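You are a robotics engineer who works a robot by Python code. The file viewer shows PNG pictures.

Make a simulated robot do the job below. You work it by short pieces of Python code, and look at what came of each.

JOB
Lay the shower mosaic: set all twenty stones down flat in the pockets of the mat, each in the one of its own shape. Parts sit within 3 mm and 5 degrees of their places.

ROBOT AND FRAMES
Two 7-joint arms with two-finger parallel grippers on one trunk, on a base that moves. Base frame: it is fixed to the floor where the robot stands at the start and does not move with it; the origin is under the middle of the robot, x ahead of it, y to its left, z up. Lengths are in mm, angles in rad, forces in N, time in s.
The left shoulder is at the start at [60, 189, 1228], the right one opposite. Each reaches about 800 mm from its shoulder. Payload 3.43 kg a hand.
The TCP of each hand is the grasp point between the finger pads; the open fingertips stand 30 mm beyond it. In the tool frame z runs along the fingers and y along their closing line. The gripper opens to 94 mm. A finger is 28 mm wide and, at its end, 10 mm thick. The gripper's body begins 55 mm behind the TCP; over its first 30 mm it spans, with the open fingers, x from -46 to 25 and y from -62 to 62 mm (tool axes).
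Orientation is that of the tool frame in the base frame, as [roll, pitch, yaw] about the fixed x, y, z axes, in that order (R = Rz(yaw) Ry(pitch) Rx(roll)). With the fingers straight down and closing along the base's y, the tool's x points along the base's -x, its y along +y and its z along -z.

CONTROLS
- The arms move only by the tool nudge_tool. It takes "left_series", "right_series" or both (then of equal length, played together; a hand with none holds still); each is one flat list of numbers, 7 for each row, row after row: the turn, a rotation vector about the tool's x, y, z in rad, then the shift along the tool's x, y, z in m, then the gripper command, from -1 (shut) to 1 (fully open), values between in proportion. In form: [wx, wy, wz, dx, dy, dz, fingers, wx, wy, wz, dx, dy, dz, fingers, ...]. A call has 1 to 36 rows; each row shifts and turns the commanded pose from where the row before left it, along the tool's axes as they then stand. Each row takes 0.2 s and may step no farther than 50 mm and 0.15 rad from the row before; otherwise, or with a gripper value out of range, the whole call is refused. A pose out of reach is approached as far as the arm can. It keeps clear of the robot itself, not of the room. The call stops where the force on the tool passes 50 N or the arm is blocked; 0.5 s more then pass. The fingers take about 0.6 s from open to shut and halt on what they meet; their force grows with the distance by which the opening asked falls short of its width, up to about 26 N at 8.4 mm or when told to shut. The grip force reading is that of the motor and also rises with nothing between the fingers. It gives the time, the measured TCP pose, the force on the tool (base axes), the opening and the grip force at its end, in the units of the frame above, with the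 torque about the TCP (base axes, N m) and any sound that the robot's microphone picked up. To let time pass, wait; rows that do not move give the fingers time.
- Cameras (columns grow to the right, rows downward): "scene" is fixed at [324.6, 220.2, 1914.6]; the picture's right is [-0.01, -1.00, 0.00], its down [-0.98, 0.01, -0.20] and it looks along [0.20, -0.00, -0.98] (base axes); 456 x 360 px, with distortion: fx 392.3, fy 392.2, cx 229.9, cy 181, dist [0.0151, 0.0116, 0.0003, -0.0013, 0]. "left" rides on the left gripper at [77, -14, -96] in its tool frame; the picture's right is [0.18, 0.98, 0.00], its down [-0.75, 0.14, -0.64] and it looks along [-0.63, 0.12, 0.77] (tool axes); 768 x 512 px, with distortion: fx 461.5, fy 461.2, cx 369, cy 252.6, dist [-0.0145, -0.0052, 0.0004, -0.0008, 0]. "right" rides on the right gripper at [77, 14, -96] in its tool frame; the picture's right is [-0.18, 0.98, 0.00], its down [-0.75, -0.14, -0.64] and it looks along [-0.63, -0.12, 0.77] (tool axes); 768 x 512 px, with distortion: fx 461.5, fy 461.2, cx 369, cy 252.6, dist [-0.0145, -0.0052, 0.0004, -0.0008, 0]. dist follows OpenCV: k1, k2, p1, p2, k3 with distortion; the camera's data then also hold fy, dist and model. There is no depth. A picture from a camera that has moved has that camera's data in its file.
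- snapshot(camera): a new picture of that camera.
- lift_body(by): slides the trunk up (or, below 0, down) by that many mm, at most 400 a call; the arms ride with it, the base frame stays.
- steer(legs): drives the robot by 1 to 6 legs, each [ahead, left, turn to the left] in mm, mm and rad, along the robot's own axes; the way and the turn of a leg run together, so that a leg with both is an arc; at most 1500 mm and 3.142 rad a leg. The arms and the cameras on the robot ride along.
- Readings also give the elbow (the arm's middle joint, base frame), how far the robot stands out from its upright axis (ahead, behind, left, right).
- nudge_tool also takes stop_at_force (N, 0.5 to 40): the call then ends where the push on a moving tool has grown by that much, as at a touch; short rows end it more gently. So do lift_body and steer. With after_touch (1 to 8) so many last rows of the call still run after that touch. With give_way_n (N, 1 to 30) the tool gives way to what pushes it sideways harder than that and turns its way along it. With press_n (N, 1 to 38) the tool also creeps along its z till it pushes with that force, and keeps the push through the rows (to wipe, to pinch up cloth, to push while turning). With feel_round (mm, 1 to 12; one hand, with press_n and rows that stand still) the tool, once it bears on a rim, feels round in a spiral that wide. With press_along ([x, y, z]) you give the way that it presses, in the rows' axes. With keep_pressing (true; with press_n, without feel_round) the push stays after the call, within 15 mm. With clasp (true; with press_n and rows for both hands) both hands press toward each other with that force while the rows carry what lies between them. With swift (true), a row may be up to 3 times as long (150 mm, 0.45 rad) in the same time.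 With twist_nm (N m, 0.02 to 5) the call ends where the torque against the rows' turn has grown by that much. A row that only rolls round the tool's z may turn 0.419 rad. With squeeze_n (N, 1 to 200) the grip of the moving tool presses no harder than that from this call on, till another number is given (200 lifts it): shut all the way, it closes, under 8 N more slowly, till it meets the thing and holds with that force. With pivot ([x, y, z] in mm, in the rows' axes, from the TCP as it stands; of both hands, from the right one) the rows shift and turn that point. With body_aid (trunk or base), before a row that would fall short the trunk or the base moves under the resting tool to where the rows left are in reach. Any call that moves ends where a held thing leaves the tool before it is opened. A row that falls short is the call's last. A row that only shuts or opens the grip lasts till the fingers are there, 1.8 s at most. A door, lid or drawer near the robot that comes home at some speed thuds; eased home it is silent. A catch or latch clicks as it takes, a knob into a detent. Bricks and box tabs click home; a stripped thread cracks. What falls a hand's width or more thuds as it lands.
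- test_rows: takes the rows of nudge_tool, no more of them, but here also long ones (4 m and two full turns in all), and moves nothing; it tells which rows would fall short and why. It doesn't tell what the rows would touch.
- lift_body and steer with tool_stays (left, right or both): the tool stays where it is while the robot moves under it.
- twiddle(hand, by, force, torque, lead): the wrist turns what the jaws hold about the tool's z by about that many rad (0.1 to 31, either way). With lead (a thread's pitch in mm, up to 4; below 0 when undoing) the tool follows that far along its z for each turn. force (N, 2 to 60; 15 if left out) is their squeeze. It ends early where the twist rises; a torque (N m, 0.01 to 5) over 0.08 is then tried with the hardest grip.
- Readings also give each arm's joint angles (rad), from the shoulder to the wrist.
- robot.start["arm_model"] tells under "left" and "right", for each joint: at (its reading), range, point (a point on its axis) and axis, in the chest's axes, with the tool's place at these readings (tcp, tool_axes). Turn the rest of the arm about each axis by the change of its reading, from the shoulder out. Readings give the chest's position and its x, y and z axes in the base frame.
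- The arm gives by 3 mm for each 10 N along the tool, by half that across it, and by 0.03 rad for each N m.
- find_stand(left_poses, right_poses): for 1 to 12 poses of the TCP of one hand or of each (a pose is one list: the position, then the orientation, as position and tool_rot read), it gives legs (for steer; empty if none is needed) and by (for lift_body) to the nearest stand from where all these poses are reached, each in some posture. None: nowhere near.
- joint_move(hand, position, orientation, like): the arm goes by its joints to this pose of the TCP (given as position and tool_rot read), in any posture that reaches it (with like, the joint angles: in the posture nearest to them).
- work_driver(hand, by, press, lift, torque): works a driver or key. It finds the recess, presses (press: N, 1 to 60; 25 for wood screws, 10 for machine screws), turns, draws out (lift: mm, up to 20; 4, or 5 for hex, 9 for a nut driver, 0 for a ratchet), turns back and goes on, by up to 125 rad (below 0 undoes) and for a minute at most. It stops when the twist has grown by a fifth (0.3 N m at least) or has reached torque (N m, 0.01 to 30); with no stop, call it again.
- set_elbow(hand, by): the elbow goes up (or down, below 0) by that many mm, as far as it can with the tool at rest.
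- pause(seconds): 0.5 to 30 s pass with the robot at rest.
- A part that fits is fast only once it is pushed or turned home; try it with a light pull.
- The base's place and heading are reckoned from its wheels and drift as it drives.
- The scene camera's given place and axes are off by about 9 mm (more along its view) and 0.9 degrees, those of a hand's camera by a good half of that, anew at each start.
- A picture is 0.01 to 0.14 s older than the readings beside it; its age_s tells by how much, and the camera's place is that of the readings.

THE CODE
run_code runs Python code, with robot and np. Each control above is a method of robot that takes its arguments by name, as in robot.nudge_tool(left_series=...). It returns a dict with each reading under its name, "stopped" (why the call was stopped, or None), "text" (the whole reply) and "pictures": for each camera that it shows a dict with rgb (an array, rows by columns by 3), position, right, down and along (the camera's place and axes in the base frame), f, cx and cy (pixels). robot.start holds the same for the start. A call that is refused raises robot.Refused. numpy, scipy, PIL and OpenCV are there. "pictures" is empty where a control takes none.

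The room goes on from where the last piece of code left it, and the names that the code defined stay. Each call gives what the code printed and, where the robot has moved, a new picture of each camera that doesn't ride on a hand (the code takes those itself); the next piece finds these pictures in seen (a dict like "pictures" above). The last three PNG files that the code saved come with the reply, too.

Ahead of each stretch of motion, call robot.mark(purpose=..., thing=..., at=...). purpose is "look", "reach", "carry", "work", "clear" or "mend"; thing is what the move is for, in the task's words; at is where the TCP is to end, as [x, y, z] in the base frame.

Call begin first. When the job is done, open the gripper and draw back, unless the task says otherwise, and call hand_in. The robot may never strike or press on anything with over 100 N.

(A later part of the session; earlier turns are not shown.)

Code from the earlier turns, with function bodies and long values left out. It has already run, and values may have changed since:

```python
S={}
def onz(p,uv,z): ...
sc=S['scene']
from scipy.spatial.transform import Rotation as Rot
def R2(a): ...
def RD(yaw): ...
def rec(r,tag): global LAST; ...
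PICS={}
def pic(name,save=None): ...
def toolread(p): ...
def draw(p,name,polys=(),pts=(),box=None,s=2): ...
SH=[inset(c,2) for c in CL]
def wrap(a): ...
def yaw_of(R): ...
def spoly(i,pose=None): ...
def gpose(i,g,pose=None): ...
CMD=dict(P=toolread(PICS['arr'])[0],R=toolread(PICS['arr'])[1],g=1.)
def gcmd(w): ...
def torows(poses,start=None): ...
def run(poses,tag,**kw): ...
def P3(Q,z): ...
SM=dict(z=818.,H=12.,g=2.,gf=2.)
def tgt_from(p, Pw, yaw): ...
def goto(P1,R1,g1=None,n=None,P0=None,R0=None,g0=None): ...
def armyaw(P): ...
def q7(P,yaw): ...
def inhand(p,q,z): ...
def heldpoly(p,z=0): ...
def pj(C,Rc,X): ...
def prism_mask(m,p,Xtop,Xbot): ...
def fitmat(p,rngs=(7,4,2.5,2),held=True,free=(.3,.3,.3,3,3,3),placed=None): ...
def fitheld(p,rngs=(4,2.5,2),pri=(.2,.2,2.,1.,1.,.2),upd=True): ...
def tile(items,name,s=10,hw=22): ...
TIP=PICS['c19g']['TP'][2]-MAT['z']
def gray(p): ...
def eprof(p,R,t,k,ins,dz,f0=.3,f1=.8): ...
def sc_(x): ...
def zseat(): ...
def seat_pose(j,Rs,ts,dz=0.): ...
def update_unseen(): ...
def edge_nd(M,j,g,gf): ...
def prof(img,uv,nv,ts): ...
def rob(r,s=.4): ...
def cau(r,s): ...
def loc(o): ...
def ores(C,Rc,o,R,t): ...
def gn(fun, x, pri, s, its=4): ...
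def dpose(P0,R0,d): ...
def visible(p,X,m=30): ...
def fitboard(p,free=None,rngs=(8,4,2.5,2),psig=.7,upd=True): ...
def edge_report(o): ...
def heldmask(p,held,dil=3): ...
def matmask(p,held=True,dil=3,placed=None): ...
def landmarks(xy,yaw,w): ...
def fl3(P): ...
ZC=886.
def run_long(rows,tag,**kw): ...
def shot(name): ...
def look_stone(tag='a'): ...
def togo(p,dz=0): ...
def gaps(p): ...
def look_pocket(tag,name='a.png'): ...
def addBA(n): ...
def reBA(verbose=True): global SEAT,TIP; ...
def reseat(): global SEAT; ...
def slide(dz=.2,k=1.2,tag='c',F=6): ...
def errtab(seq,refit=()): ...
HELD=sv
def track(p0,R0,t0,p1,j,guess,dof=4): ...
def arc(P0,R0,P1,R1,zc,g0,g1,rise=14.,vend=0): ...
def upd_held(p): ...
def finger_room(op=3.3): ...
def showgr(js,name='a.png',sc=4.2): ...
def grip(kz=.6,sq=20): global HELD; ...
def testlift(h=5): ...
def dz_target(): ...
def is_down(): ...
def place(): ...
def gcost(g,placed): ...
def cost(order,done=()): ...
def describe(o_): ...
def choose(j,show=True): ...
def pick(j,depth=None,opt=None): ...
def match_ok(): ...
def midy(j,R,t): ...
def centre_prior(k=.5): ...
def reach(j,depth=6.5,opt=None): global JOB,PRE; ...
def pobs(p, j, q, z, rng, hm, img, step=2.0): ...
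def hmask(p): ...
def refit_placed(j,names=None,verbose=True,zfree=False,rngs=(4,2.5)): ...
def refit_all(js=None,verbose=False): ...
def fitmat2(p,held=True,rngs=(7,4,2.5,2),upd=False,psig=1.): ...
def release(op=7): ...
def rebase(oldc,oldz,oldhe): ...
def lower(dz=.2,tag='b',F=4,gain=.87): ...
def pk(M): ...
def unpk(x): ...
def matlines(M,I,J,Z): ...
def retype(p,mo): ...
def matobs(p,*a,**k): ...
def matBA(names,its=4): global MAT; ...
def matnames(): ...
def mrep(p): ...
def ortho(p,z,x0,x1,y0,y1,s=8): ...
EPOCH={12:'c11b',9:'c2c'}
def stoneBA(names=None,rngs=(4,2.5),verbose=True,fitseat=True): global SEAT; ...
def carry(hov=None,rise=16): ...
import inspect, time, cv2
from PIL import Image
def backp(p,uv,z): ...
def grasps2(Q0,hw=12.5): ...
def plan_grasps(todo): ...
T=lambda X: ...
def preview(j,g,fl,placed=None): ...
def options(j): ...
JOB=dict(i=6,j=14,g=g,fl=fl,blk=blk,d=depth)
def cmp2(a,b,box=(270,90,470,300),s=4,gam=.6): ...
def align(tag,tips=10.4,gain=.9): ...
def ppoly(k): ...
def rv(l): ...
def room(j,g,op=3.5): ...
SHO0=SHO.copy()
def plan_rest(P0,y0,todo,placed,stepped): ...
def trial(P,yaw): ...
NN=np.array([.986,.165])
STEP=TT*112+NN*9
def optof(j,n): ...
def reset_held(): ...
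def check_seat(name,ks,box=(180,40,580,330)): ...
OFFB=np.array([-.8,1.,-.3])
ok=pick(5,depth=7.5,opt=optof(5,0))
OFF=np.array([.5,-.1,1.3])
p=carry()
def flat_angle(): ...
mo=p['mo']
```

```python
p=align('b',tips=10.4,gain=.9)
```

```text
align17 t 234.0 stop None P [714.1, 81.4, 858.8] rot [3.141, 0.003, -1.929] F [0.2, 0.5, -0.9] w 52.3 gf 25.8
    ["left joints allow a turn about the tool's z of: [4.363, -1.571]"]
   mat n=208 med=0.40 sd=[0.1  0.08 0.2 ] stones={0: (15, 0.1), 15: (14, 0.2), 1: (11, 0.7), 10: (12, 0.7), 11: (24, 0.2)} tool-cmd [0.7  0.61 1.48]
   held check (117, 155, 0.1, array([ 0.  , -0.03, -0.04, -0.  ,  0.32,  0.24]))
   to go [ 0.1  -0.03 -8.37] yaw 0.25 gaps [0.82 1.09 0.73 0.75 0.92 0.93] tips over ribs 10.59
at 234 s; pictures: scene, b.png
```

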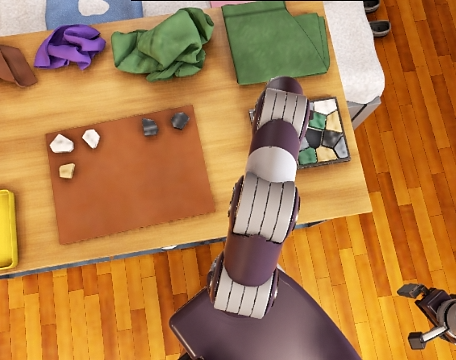

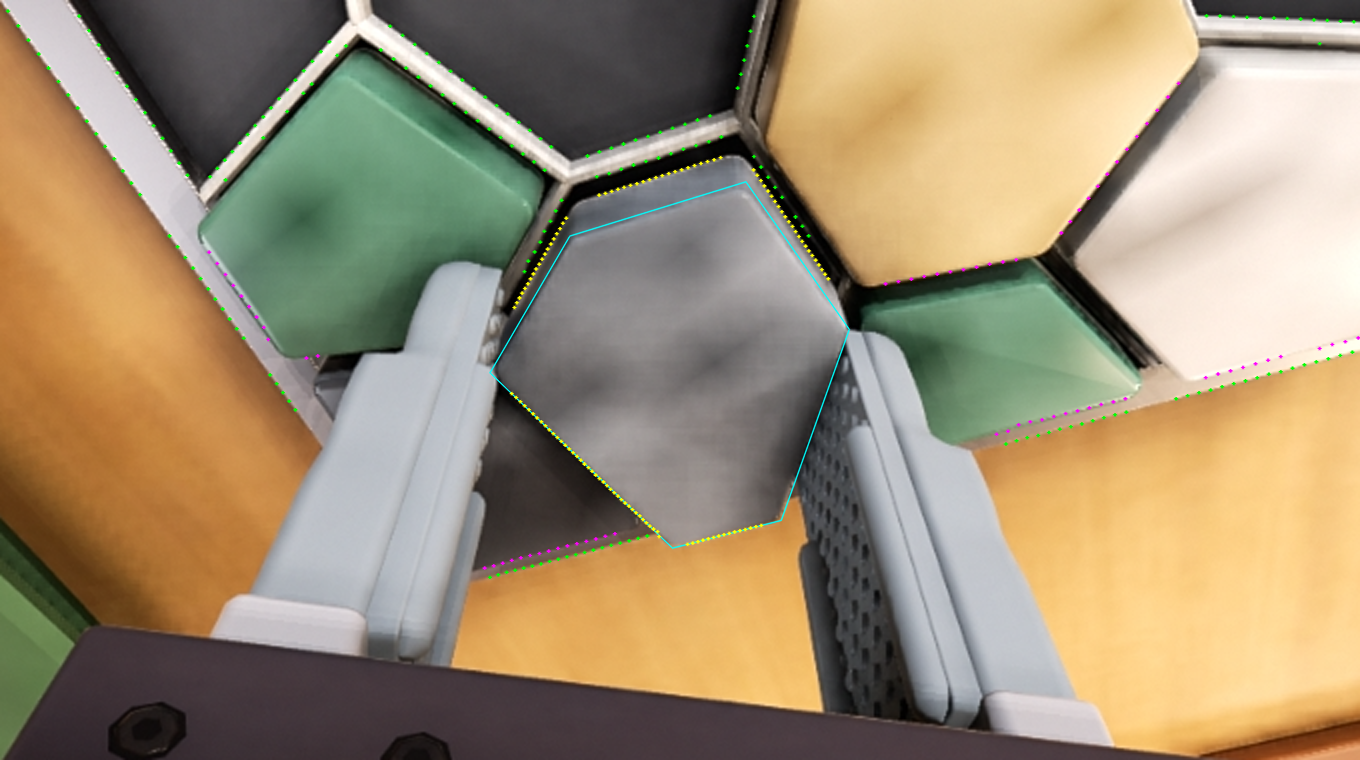

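```python
ok=release();print(ok);check_seat('r17',[5,11,1,10,0])
```

```text
rel17 t 234.8 stop None P [714.4, 81.4, 858.6] rot [3.139, 0.001, -1.929] F [-0.7, -0.6, -0.1] w 59.5 gf 0.0
    ["left joints allow a turn about the tool's z of: [4.363, -1.571]"]
   mat n=188 med=0.41 sd=[0.11 0.08 0.22] stones={0: (19, 0.2), 15: (15, 0.3), 1: (9, 0.5), 10: (10, 0.7), 11: (24, 0.2), 5: (28, 0.1)} tool-cmd [1.16 0.7  1.09]
   stone moved [ 0.68  0.81 -9.75 -0.61] corr {0: 0.98, 1: 0.04, 3: 0.63, 4: 0.98, 5: 0.99} top over seat -1.38 off centre [0.58 0.85] turn -1.4
False
at 235 s; pictures: scene, c.png, a.png
```

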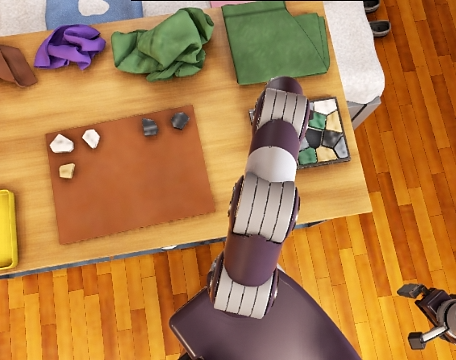

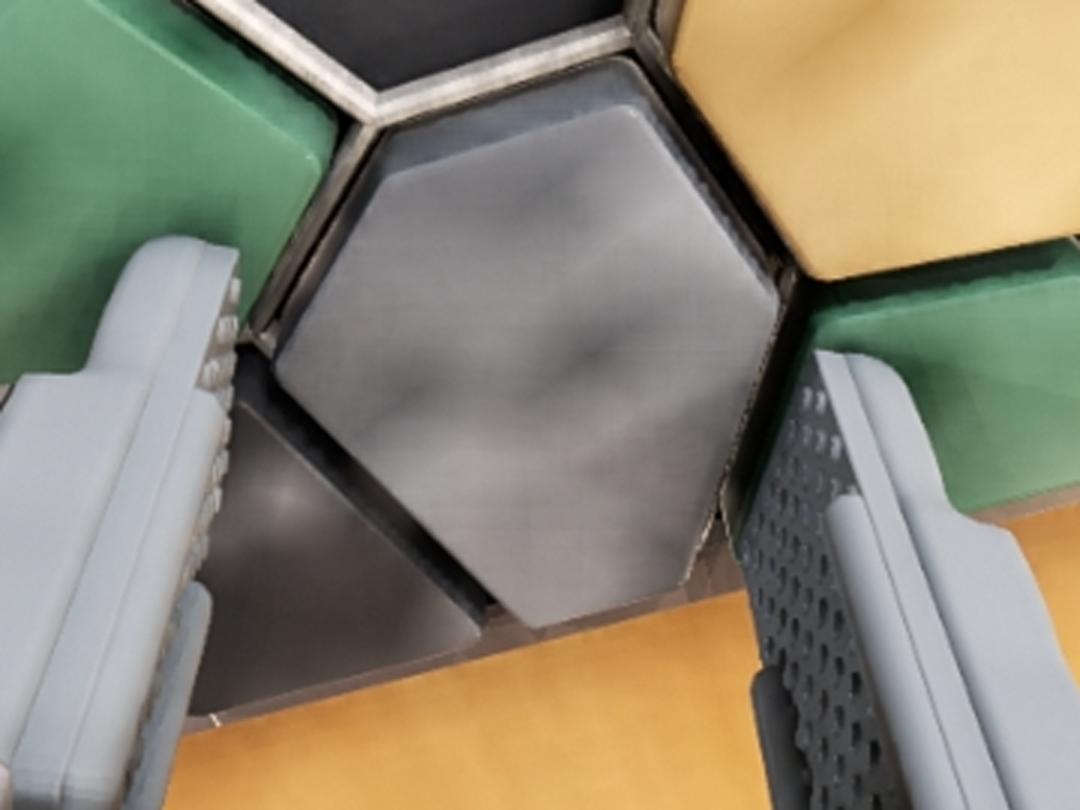

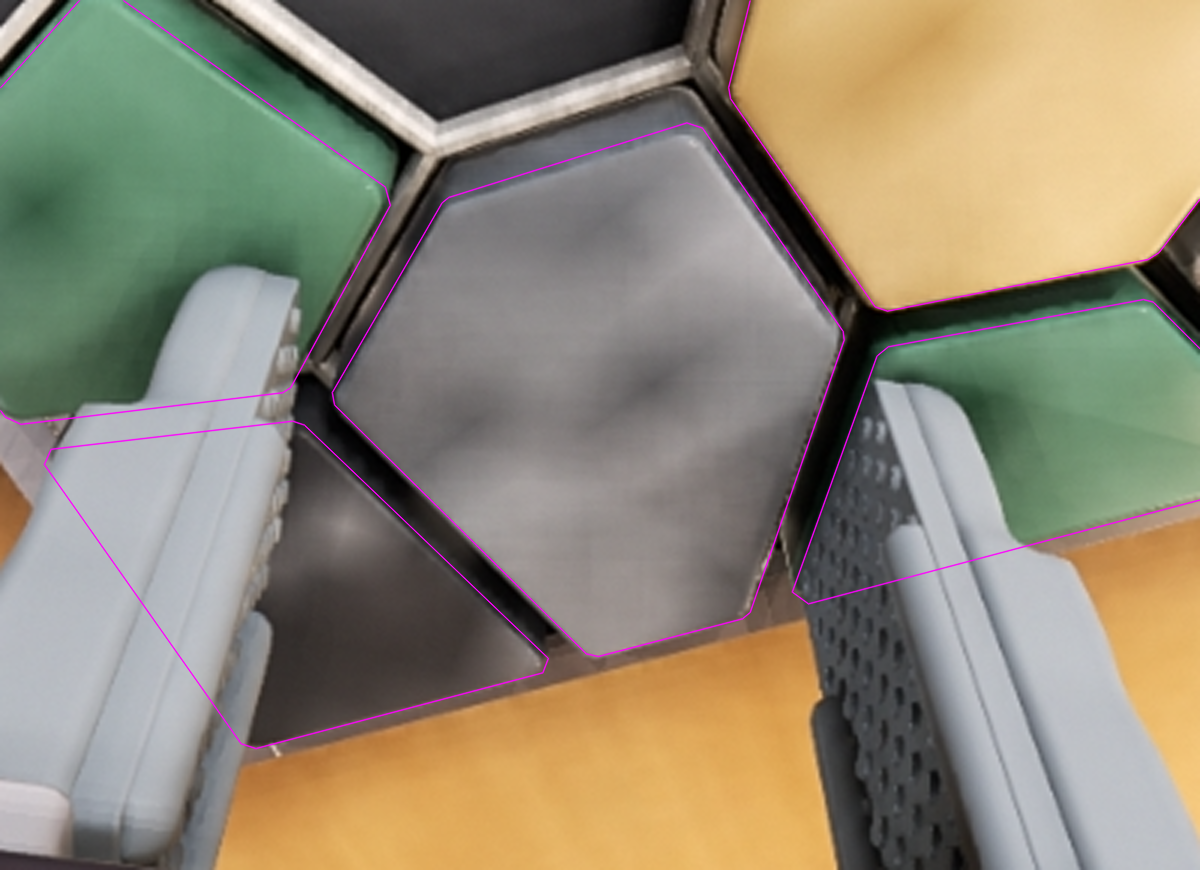

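```python
t0=time.time();stoneBA();print(time.time()-t0)
print(robot.start['text'][-900:])
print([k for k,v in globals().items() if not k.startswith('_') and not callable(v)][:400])
r=robot.snapshot(camera='scene')
z=lambda a: cv2.resize(a[180:360,0:330],None,fx=4,fy=4,interpolation=cv2.INTER_CUBIC)
Image.fromarray(np.vstack([z(S['scene']['rgb']),z(r['pictures']['scene']['rgb'])])).save('a.png')
Image.fromarray(cv2.resize(PICS['s17a']['rgb'],None,fx=2,fy=2)).save('b.png')
Image.fromarray(cv2.resize(PICS['s16a']['rgb'],None,fx=2,fy=2)).save('c.png')
```

```text
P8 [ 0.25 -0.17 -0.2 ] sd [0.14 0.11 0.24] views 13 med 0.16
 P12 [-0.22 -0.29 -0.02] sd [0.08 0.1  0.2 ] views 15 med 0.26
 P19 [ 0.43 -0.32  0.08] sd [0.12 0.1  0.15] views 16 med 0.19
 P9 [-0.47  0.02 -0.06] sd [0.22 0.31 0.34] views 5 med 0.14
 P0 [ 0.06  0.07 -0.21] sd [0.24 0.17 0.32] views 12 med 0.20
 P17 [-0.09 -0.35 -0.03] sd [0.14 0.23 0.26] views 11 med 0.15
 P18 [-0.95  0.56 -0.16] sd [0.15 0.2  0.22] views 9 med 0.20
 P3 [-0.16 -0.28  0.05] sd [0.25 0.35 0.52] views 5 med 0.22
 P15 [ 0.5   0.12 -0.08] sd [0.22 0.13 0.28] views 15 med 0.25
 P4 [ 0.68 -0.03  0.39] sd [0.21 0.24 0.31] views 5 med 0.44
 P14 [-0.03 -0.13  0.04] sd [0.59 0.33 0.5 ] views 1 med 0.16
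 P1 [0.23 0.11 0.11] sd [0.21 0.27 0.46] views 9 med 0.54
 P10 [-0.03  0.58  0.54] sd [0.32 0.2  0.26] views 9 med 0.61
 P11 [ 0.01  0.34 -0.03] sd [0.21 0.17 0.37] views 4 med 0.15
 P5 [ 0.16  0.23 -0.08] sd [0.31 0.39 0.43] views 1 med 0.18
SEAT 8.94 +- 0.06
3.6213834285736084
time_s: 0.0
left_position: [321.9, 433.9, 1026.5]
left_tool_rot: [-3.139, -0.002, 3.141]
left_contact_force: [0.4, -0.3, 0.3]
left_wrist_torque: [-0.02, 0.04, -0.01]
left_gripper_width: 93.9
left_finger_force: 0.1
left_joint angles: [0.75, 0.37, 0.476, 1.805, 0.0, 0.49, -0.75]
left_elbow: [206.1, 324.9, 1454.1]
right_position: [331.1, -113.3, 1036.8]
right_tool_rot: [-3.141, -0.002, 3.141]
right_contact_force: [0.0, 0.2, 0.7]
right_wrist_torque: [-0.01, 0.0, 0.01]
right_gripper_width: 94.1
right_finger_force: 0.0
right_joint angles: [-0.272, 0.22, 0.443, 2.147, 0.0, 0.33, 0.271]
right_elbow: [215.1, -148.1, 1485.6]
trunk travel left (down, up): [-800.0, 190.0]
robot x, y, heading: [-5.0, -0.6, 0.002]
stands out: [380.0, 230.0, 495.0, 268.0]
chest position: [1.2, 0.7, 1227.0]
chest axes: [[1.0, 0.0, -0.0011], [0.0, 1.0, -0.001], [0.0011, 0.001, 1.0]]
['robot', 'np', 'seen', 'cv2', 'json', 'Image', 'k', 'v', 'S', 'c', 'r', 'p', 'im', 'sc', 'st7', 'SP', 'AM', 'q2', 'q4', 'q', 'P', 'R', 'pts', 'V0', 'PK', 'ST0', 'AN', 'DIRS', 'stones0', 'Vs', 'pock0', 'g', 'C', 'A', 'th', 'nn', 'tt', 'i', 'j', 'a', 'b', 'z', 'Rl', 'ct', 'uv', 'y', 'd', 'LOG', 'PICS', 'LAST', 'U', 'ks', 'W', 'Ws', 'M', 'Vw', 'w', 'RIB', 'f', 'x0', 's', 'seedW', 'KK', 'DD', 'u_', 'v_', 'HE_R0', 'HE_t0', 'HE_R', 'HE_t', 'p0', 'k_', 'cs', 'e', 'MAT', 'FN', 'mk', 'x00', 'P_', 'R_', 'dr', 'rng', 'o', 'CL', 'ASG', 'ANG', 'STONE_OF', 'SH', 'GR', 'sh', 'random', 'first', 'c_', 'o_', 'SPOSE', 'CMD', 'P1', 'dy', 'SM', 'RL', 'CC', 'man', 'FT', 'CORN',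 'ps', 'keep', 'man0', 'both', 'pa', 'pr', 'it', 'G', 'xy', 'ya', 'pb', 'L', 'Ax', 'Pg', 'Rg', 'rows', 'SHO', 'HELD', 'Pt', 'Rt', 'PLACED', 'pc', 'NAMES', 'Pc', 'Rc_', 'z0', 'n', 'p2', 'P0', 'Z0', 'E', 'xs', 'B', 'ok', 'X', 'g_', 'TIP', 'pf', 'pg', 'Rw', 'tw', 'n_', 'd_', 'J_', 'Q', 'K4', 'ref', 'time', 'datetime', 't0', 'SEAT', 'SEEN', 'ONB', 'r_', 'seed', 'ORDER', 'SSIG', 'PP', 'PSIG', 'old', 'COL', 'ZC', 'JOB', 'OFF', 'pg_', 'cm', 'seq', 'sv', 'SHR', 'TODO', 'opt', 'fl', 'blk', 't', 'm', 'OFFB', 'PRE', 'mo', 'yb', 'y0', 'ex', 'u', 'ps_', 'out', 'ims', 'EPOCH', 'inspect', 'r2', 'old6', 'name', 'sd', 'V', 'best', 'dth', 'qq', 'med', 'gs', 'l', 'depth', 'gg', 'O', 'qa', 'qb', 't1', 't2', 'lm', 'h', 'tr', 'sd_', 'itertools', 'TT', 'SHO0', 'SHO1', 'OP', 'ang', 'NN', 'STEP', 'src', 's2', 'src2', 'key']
at 235 s; pictures: a.png, b.png, c.png
```

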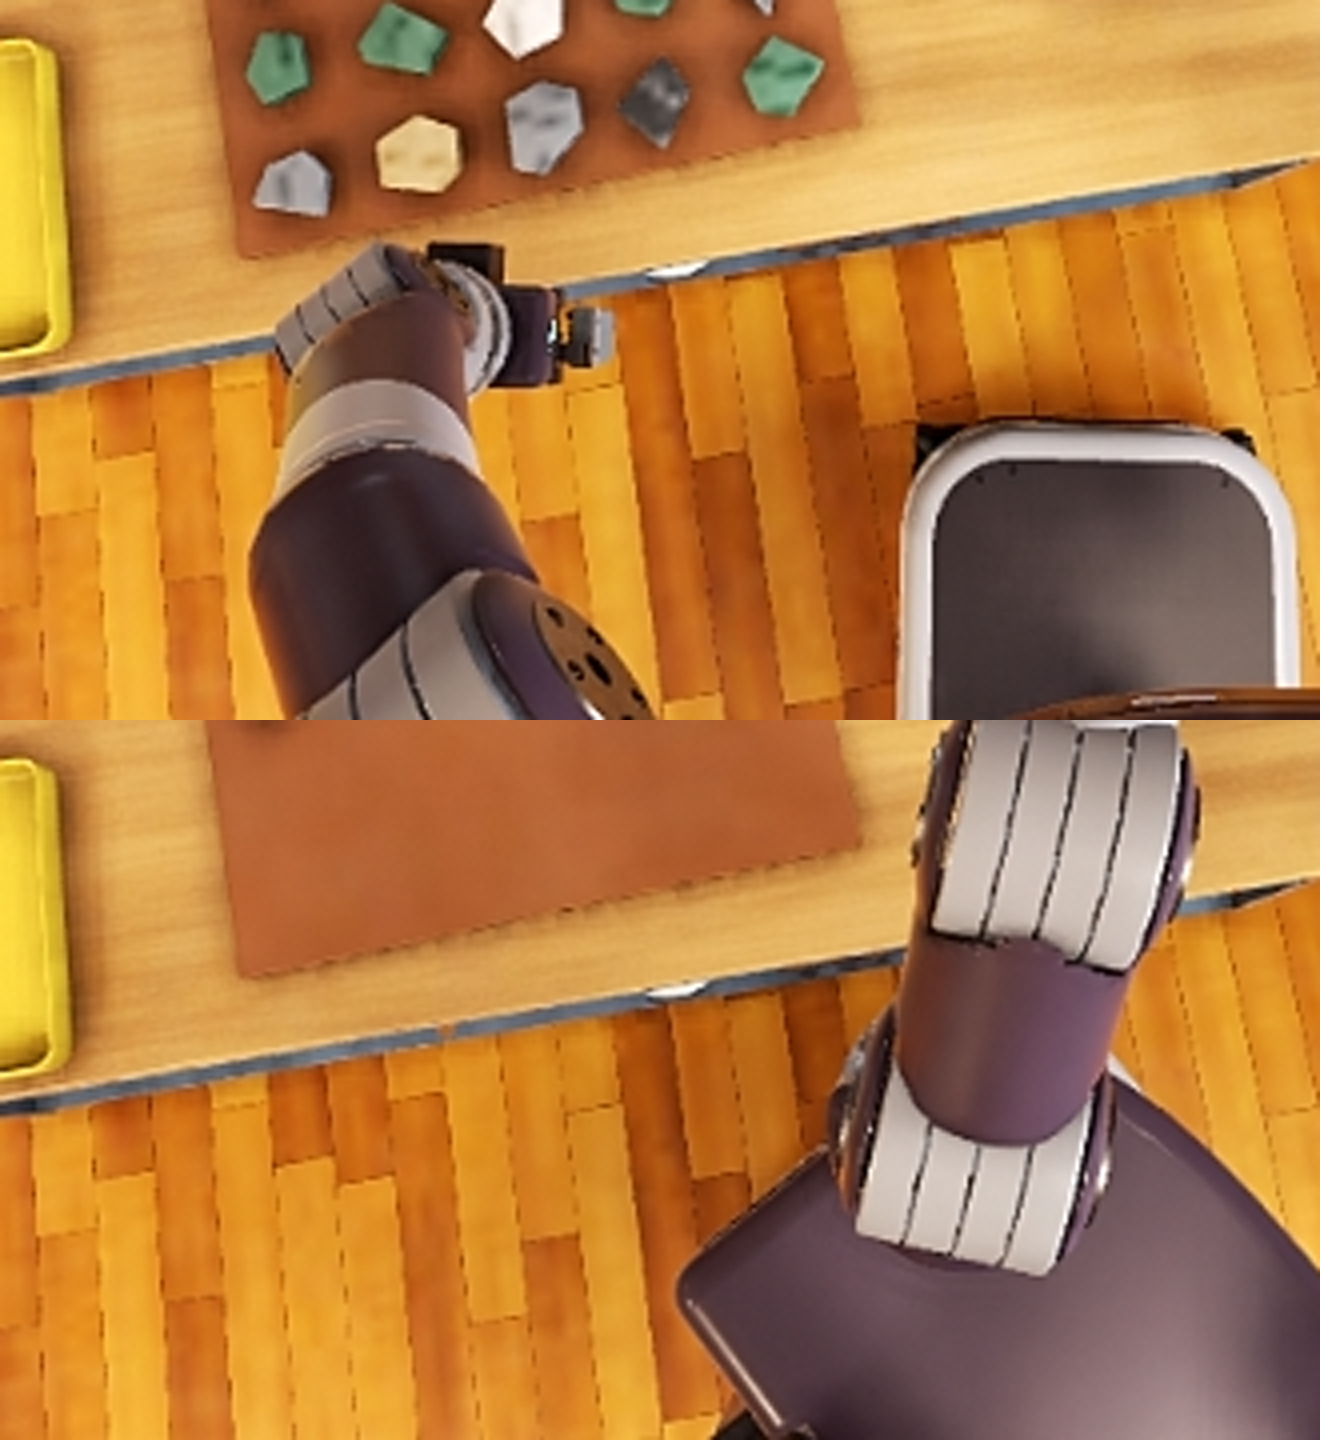

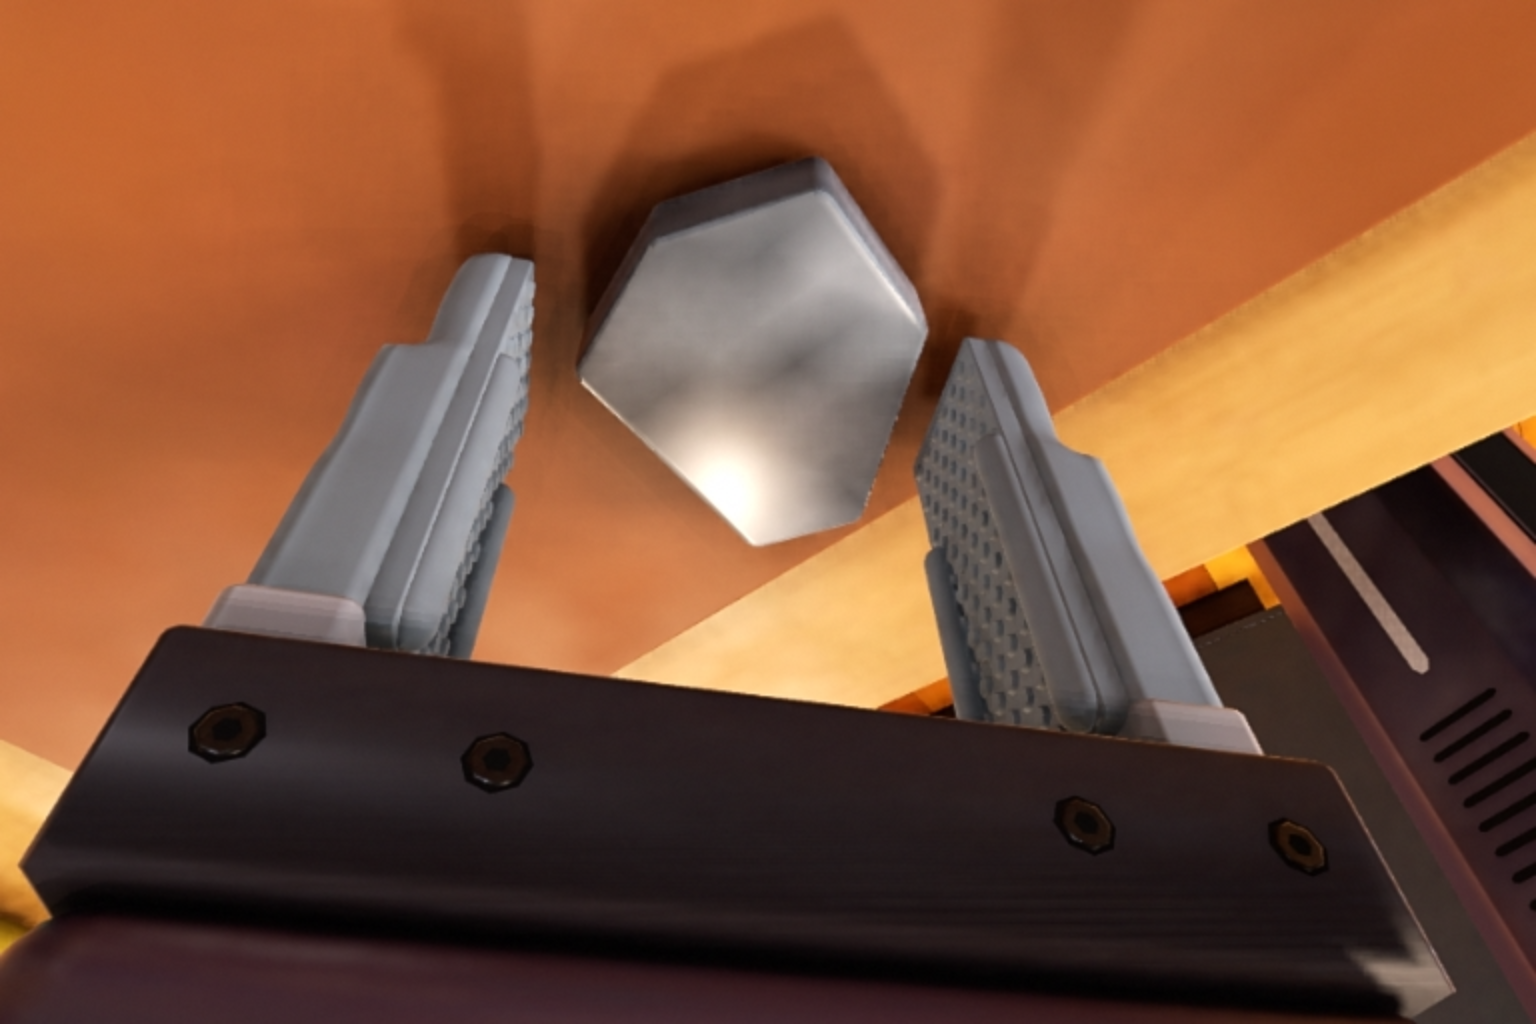

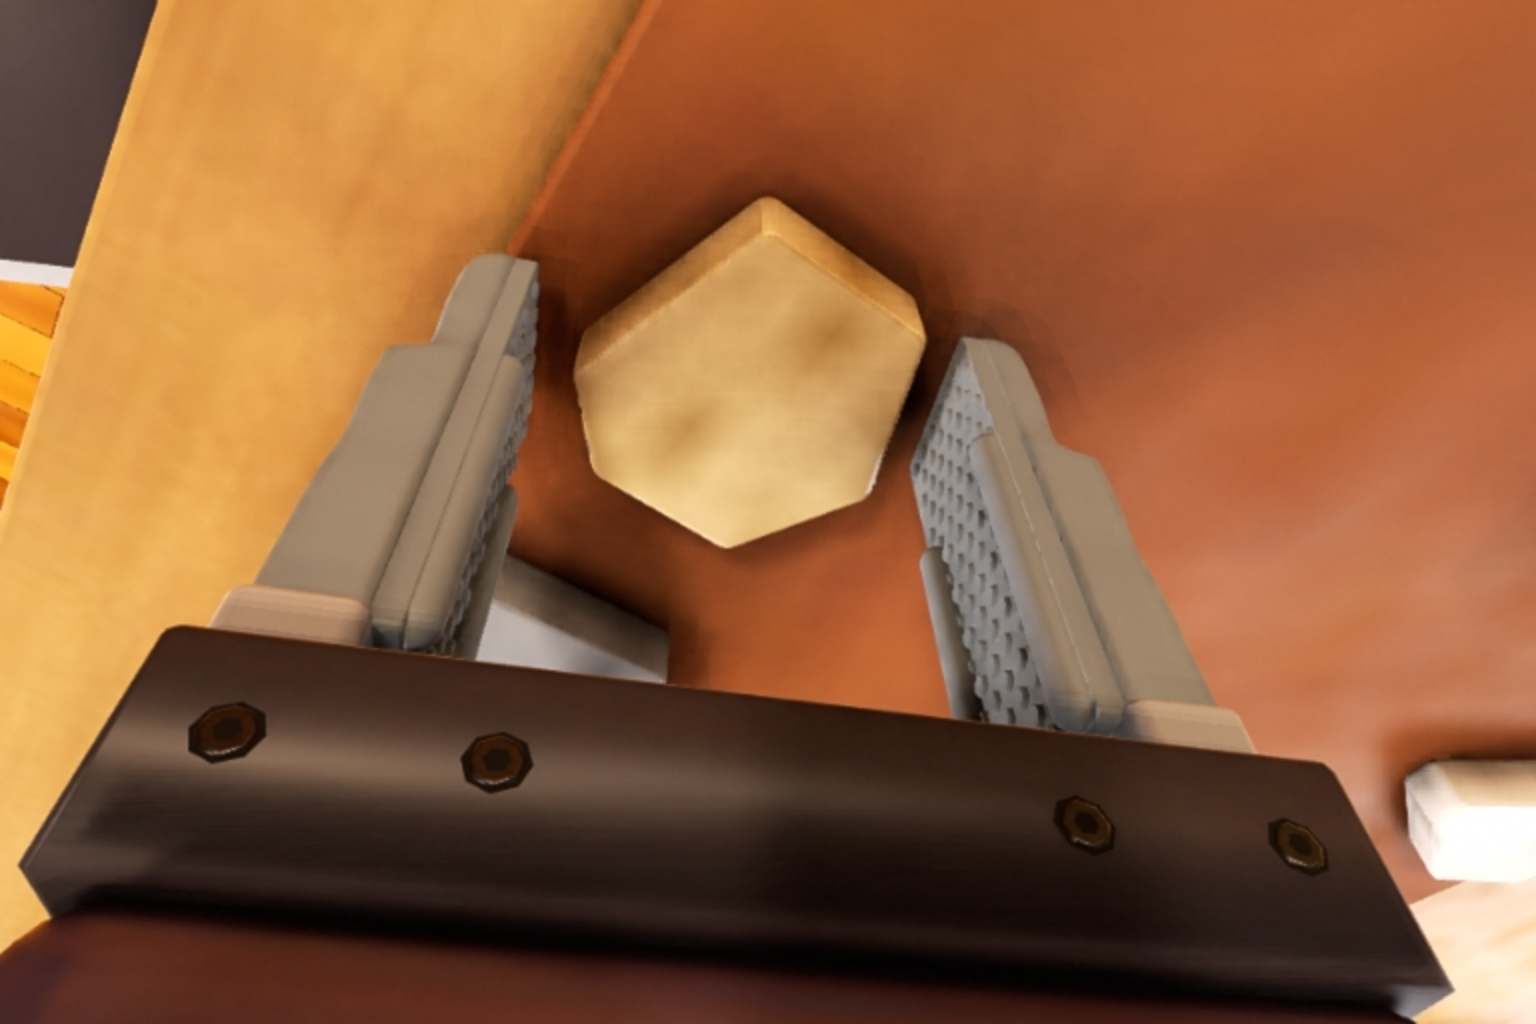

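```python
q=PICS['s17a'];print(backp(q,[[590,306],[624,290],[632,304],[600,320],[625,350],[640,305]],0.))
for uv in [(60,268),(150,254),(230,240),(300,228)]:
    X=onz(sc,np.array([uv],float),0.)[0];print(uv,X,'n',X[:2]@NN)
S0=S['scene']
for uv in [(230,287),(313,288),(270,284),(225,310),(324,310)]:
    print('base',uv,[np.round(onz(sc,np.array([uv],float),z)[0][:2]) for z in (80,250)])
h=-.895;Rb=R2(h)
for c in ([114.5,102.2],np.array([114.5,102.2])+STEP):
    K=np.array([[212,212],[-212,212],[-212,-212],[212,-212]])@Rb.T+c;print(K.round(),(K@NN).max())
print('leg',Rb.T@STEP)
```

```text
[[-652.08  304.79    0.  ]
 [-629.06  204.18    0.  ]
 [-701.97  191.19   -0.  ]
 [-730.89  288.91    0.  ]
 [-922.52  240.79   -0.  ]
 [-717.81  170.31    0.  ]]
(60, 268) [ 295.22 1025.29    0.  ] n 460.2613638380953
(150, 254) [356.67 602.52   0.  ] n 451.09225575712475
(230, 240) [420.36 219.04   0.  ] n 450.61800508055165
(300, 228) [ 476.06 -121.55    0.  ] n 449.3376568526158
base (230, 287) [array([206., 220.]), array([217., 220.])]
base (313, 288) [array([ 200., -155.]), array([ 211., -120.])]
base (270, 284) [array([218.,  39.]), array([228.,  56.])]
base (225, 310) [array([107., 243.]), array([127., 241.])]
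base (324, 310) [array([ 105., -199.]), array([ 125., -160.])]
[[ 413.   69.]
 [ 147.  400.]
 [-184.  135.]
 [  82. -196.]] 418.19104842108595
[[ 403.  181.]
 [ 138.  512.]
 [-193.  247.]
 [  72.  -84.]] 427.1858374210859
leg [-93.33  62.51]
at 235 s; pictures: none, as the robot has not moved
```

```python
g=[g for g in grasps2(SH[2]) if g['k']==0 and g['s']==1][0];g['blk']=frozenset();fl=np.pi;i=5;j=2
JOB=dict(i=5,j=2,g=g,fl=fl,blk=False,d=9.)
xy,ya=gpose(5,g);print(xy,room(2,g))
P1=np.r_[xy-STEP-OFFB[:2],ZC]
rows=arc(CMD['P'],CMD['R'],P1,RD(ya+fl),ZC,CMD['g'],gcmd(g['w']+14),rise=12,vend=0)
print(len(rows),robot.test_rows(left_series=torows(rows))['text'])
robot.mark(purpose='reach',thing='sand stone',at=fl3(np.r_[xy,SM['z']+TIP-9]))
run_long(rows,'reach5a');pA=shot('s5pre');before=dict(LAST)
d,sd=fitboard(pA,upd=False);print('tool-cmd',pA['TP']-CMD['P'],sd,{k:(len(v['K']),round(float(np.median(np.abs(v['r']))),2)) for k,v in pA['bo'].items()})
leg=R2(-.895).T@STEP
r=robot.steer(legs=[[float(leg[0]),float(leg[1]),0.]]);rec(r,'step');print(r['text'])
pB=pic('s5post','a.png')
```

```text
[588.14 660.93] {1: 2.5}
16 every row is in reach
reach5a t 238.9 stop None P [593.7, 550.8, 887.2] rot [3.138, 0.004, 3.014] F [0.1, -0.5, -0.2] w 51.2 gf 0.1
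    ["left joints allow a turn about the tool's z of: [1.92, -4.014]"]
tool-cmd [-3.13  1.83  1.16] [0.27 0.24 0.3 ] {0: (90, 0.15), 1: (34, 0.15), 3: (17, 0.32), 5: (76, 0.18)}
step t 240.7 stop None P [585.9, 660.0, 886.7] rot [3.138, 0.004, 3.012] F [-0.2, -0.3, 0.4] w 51.2 gf 0.1
time_s: 240.7
left_position: [585.9, 660.0, 886.7]
left_tool_rot: [3.138, 0.004, 3.012]
left_contact_force: [-0.2, -0.3, 0.4]
left_wrist_torque: [0.0, -0.06, 0.0]
left_gripper_width: 51.2
left_finger_force: 0.1
left_joint angles: [1.798, 0.939, 0.588, 0.981, 0.005, 0.628, -1.035]
left_elbow: [465.0, 509.4, 1292.3]
right_position: [219.0, -114.6, 1037.2]
right_tool_rot: [-3.141, -0.001, 2.243]
right_contact_force: [-0.1, 0.1, 0.8]
right_wrist_torque: [0.03, -0.01, 0.0]
right_gripper_width: 94.1
right_finger_force: 0.0
right_joint angles: [-0.269, 0.386, 0.145, 2.321, 0.0, 0.291, 0.267]
right_elbow: [129.8, -53.2, 1490.6]
trunk travel left (down, up): [-797.0, 193.0]
robot x, y, heading: [101.9, 214.0, -0.899]
stands out: [379.0, 264.0, 707.0, 267.0]
chest position: [103.8, 215.1, 1224.8]
chest axes: [[0.6228, -0.7824, -0.0001], [0.7824, 0.6228, -0.0017], [0.0014, 0.001, 1.0]]
at 241 s; pictures: scene, a.png
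```

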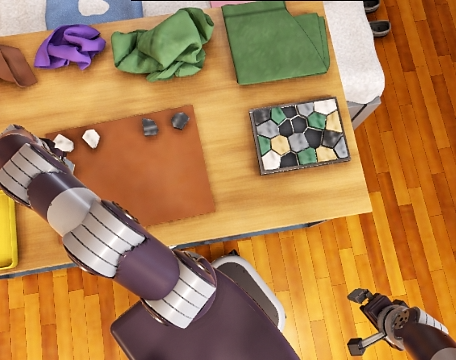

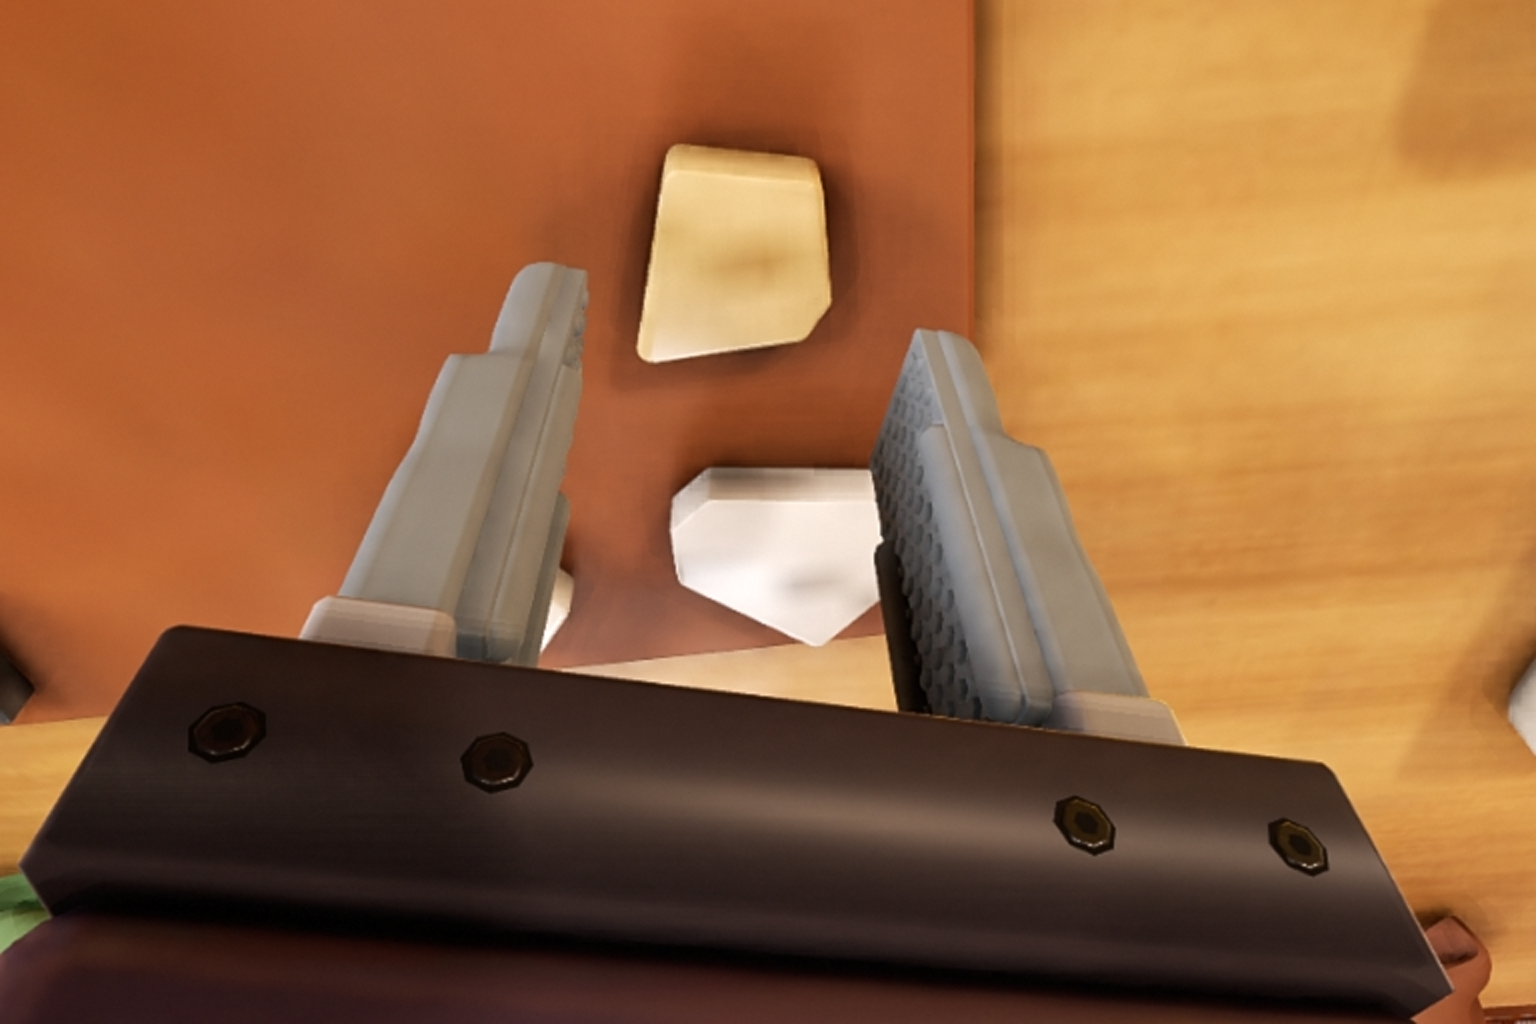

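```python
Pr,Rr=toolread(pB);Pr0,Rr0=toolread(pA)
print('pre: vision-read',pA['TP']-Pr0,'yaw',np.degrees(wrap(yaw_of(pA['TR'])-yaw_of(Rr0))),'vision-cmd yaw',np.degrees(wrap(yaw_of(pA['TR'])-yaw_of(CMD['R']))))
fb=inspect.getsource(fitboard).replace('def fitboard(','def fitboard2(').replace('[.1,.1,.12]','[.1,.1,ysig]').replace('psig=.7,','psig=.7,ysig=.12,').replace('[psig]*3','[psig,psig,.7]');exec(fb)
pB['prior']=(Pr,Rr);d,sd=fitboard2(pB,rngs=(14,10,6,4,2.5,2),psig=6,ysig=.6,upd=False)
print(d,sd,{k:(len(v['K']),round(float(np.median(np.abs(v['r']))),2),v['d']) for k,v in pB['bo'].items()})
print('post: vision-read',pB['TP']-Pr,'yaw',np.degrees(wrap(yaw_of(pB['TR'])-yaw_of(Rr))))
print('true shift',pB['TP']-pA['TP'],'yaw',np.degrees(wrap(yaw_of(pB['TR'])-yaw_of(pA['TR']))),'read shift',Pr-Pr0,np.degrees(wrap(yaw_of(Rr)-yaw_of(Rr0))))
draw(pB,'a.png',[(P3(spoly(k),SM['z']),(0,255,255)) for k in pB['bo']],[(v['uv'],(255,255,0)) for v in pB['bo'].values()],box=(220,40,520,340),s=3)
```

```text
pre: vision-read [ 0.84 -0.07 -0.69] yaw 0.004646612780422121 vision-cmd yaw 0.7051272646411059
[ 0.82  0.95 -0.62 -0.    0.   -0.15] [0.35 0.22 0.41] {0: (75, 0.17, array([0.03, 0.06, 0.01])), 5: (76, 0.25, array([-0.02, -0.04, -0.04]))}
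post: vision-read [ 0.82  0.95 -0.62] yaw -0.08643923040842431
true shift [ -9.07 110.37  -0.41] yaw -0.21193307864147576 read shift [ -9.04 109.35  -0.49] -0.12084723545260387
at 241 s; pictures: a.png
```

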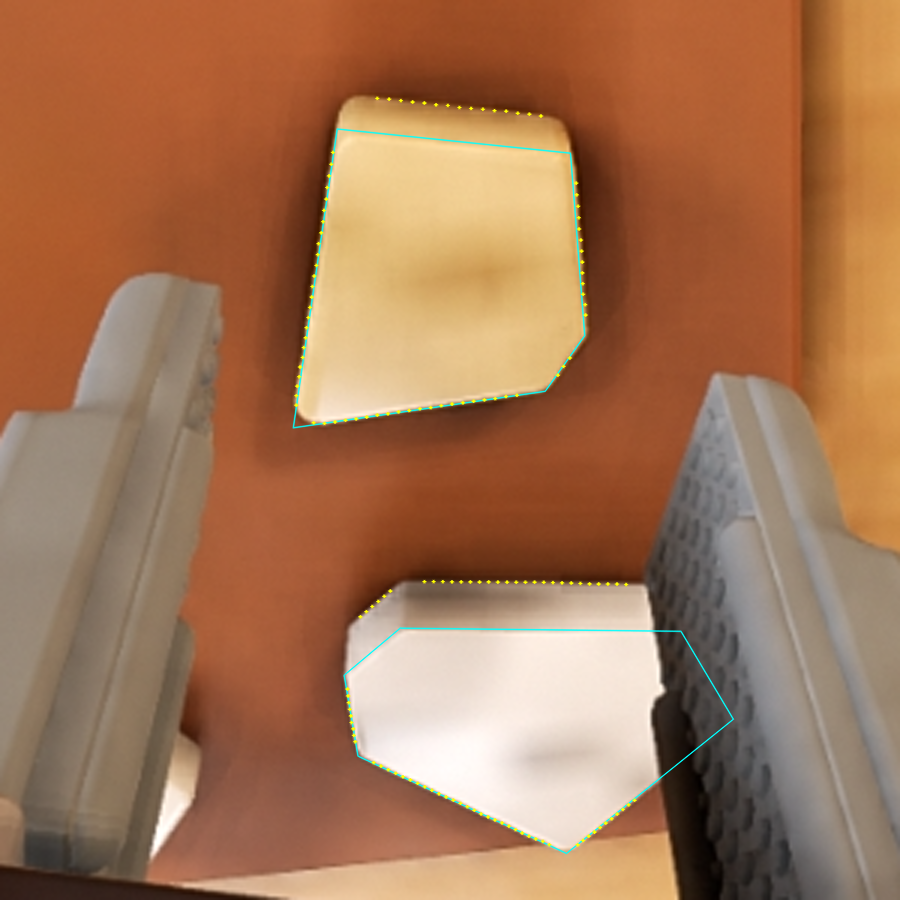

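```python
CMD['P']=CMD['P']+[-9.07,110.37,-.3];CMD['R']=Rot.from_euler('z',-.0035).as_matrix()@CMD['R'];SHO=SHO0+[-10.5,111.5]
fitboard2(pB,rngs=(3,2),psig=3,ysig=.3,upd=True)
xy,ya=gpose(5,JOB['g']);off=pB['TP']-CMD['P'];print(off)
P1=np.r_[xy,SM['z']+TIP-9.]-off*[.75,.75,0]-[0,0,.2];P0=CMD['P'].copy();R1=RD(ya+JOB['fl']-.005)
rows=[(np.r_[P0[:2]+(P1-P0)[:2]*a,P0[2]+(P1[2]-P0[2])*b],R1,CMD['g']) for a,b in((.4,.15),(.85,.45),(1,.75),(1,.94),(1,1))]
robot.mark(purpose='reach',thing='sand stone',at=fl3(P1))
run(rows,'reach5');p=look_stone();ok=match_ok();print(ok)
if ok: ok=grip(sq=200);print(ok)
```

```text
[-3.12  1.79  1.03]
reach5 t 242.2 stop None P [585.5, 660.5, 844.1] rot [3.138, 0.004, 3.012] F [-0.6, 0.5, 0.0] w 51.2 gf 0.0
    ["left joints allow a turn about the tool's z of: [1.92, -4.014]"]
  tool-cmd [-2.67  1.56  1.4 ] sd [0.34 0.2  0.38] stone moved [ 0.05 -0.08 -0.02] edges {'0': (-0.0, 25), '1': (-0.0, 20), '2': (-0.4, 3), '3': (-0.0, 13), '4f': (-1.4, 15)}
  grasp err (tool) [-0.42 -0.25  1.2 ] yaw -0.7 {0: (27, 0.1), 5: (76, 0.5)}
True
grip5 t 243.2 stop None P [587.0, 660.4, 842.8] rot [3.141, 0.001, 2.995] F [-0.1, 0.5, -0.7] w 35.2 gf 25.9
    ["left joints allow a turn about the tool's z of: [1.92, -4.014]"]
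  tool-cmd [-2.58  0.7   1.03] sd [0.53 0.62 0.51] stone moved [ 0.61 -0.74 -0.02] edges {'1': (-0.1, 19), '3': (0.0, 5), '4f': (-1.2, 15)}
  depth 8.89 w expected 36.1 in hand [ 0.54 -2.04 23.37] free fit (59, 113, 0.06, array([-0.97,  0.43,  1.36,  0.64,  0.37, -0.12]))
True
at 243 s; pictures: scene, a.png, b.png
```

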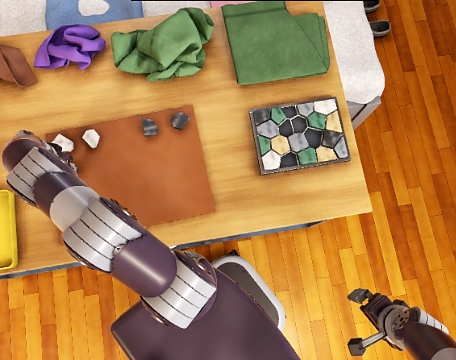

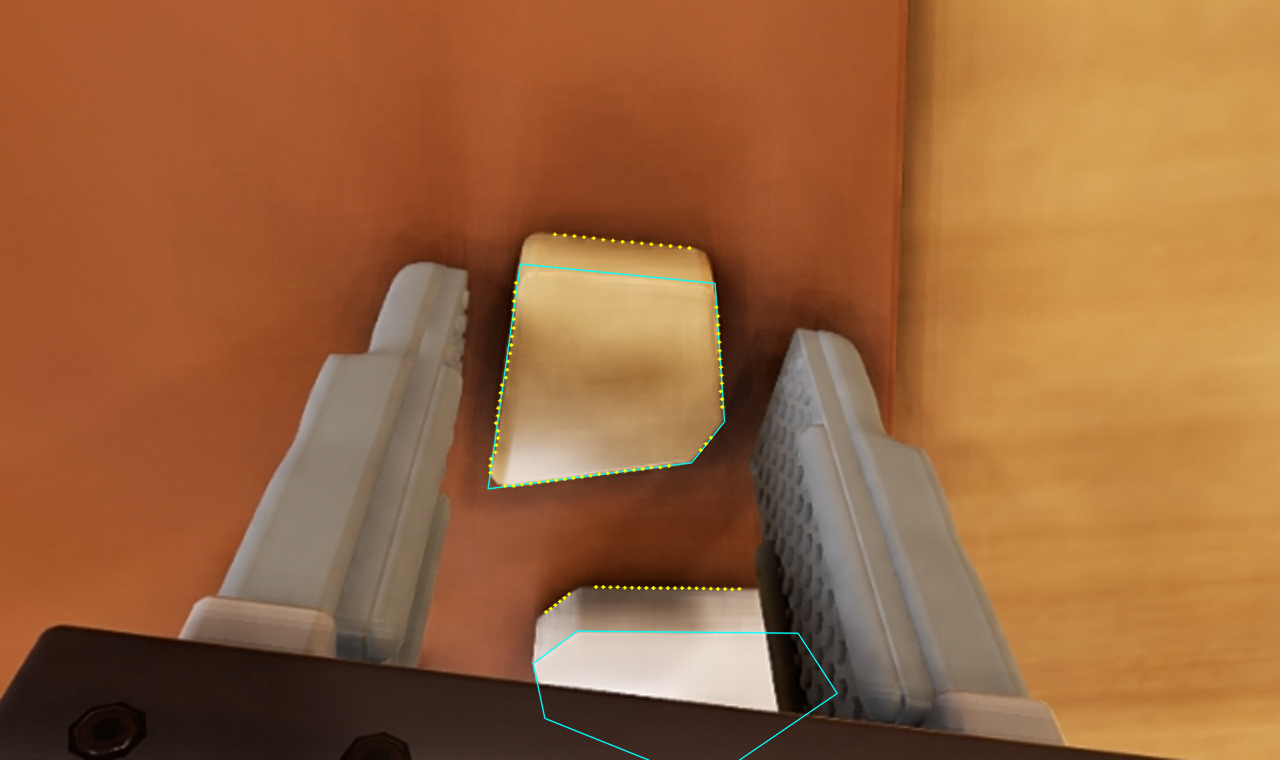

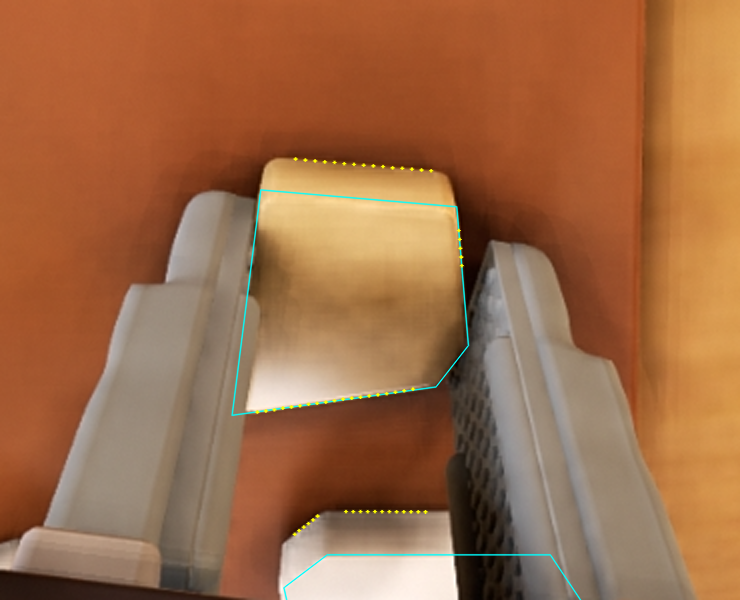

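```python
def test_carry(hov=None,rise=16):
    dep=TIP-HELD['t'][2];fr=finger_room();hov=hov or (max(9.2,dep+3.5) if fr else 9.2);Pt,Rt=seat_pose(HELD['j'],HELD['R'],HELD['t'],hov)
    rows=arc(CMD['P'],CMD['R'],Pt-OFF,RD(yaw_of(Rt)),ZC,-1.,-1.,rise=rise,vend=2)
    t=robot.test_rows(left_series=torows(rows+[(Pt-[0,0,hov],RD(yaw_of(Rt)),-1.)]))['text'];print(len(rows),round(np.linalg.norm(Pt[:2]-SHO)),fr,t[:300]);return t.startswith('every')
OFF=np.array([0.,-.3,1.3])
if test_carry(): p=carry()
```

```text
23 551 {(1, 1): 2.8} every row is in reach
carry5 t 248.9 stop None P [769.9, 18.4, 861.6] rot [-3.138, -0.002, -1.399] F [0.1, 0.5, -1.0] w 35.2 gf 26.2
    ["left joints allow a turn about the tool's z of: [5.236, -0.698]"]
   mat n=210 med=0.30 sd=[0.12 0.1  0.19] stones={8: (9, 0.9), 12: (39, 0.1), 17: (10, 0.2), 3: (20, 0.2), 15: (6, 0.1), 1: (16, 0.3), 11: (25, 0.3)} tool-cmd [4.61 3.6  2.06]
   held check (58, 113, 0.1, array([-0.44,  0.22,  0.38,  0.37,  0.42, -0.07]))
   to go [ -4.7   -3.83 -13.16] yaw -0.45 gaps [-4.27 -0.19  4.93  6.81  3.25] tips over ribs 13.20
   held (58, 113, 0.13, array([-0.37,  0.18,  0.3 ,  0.13,  0.15, -0.01])) to go [ -4.47  -4.16 -12.86] yaw -0.45
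   mid (np.float64(0.34), 0.6) finger room {(1, 1): 3.0} to go [ -4.38  -4.15 -12.86]
at 249 s; pictures: scene, a.png
```

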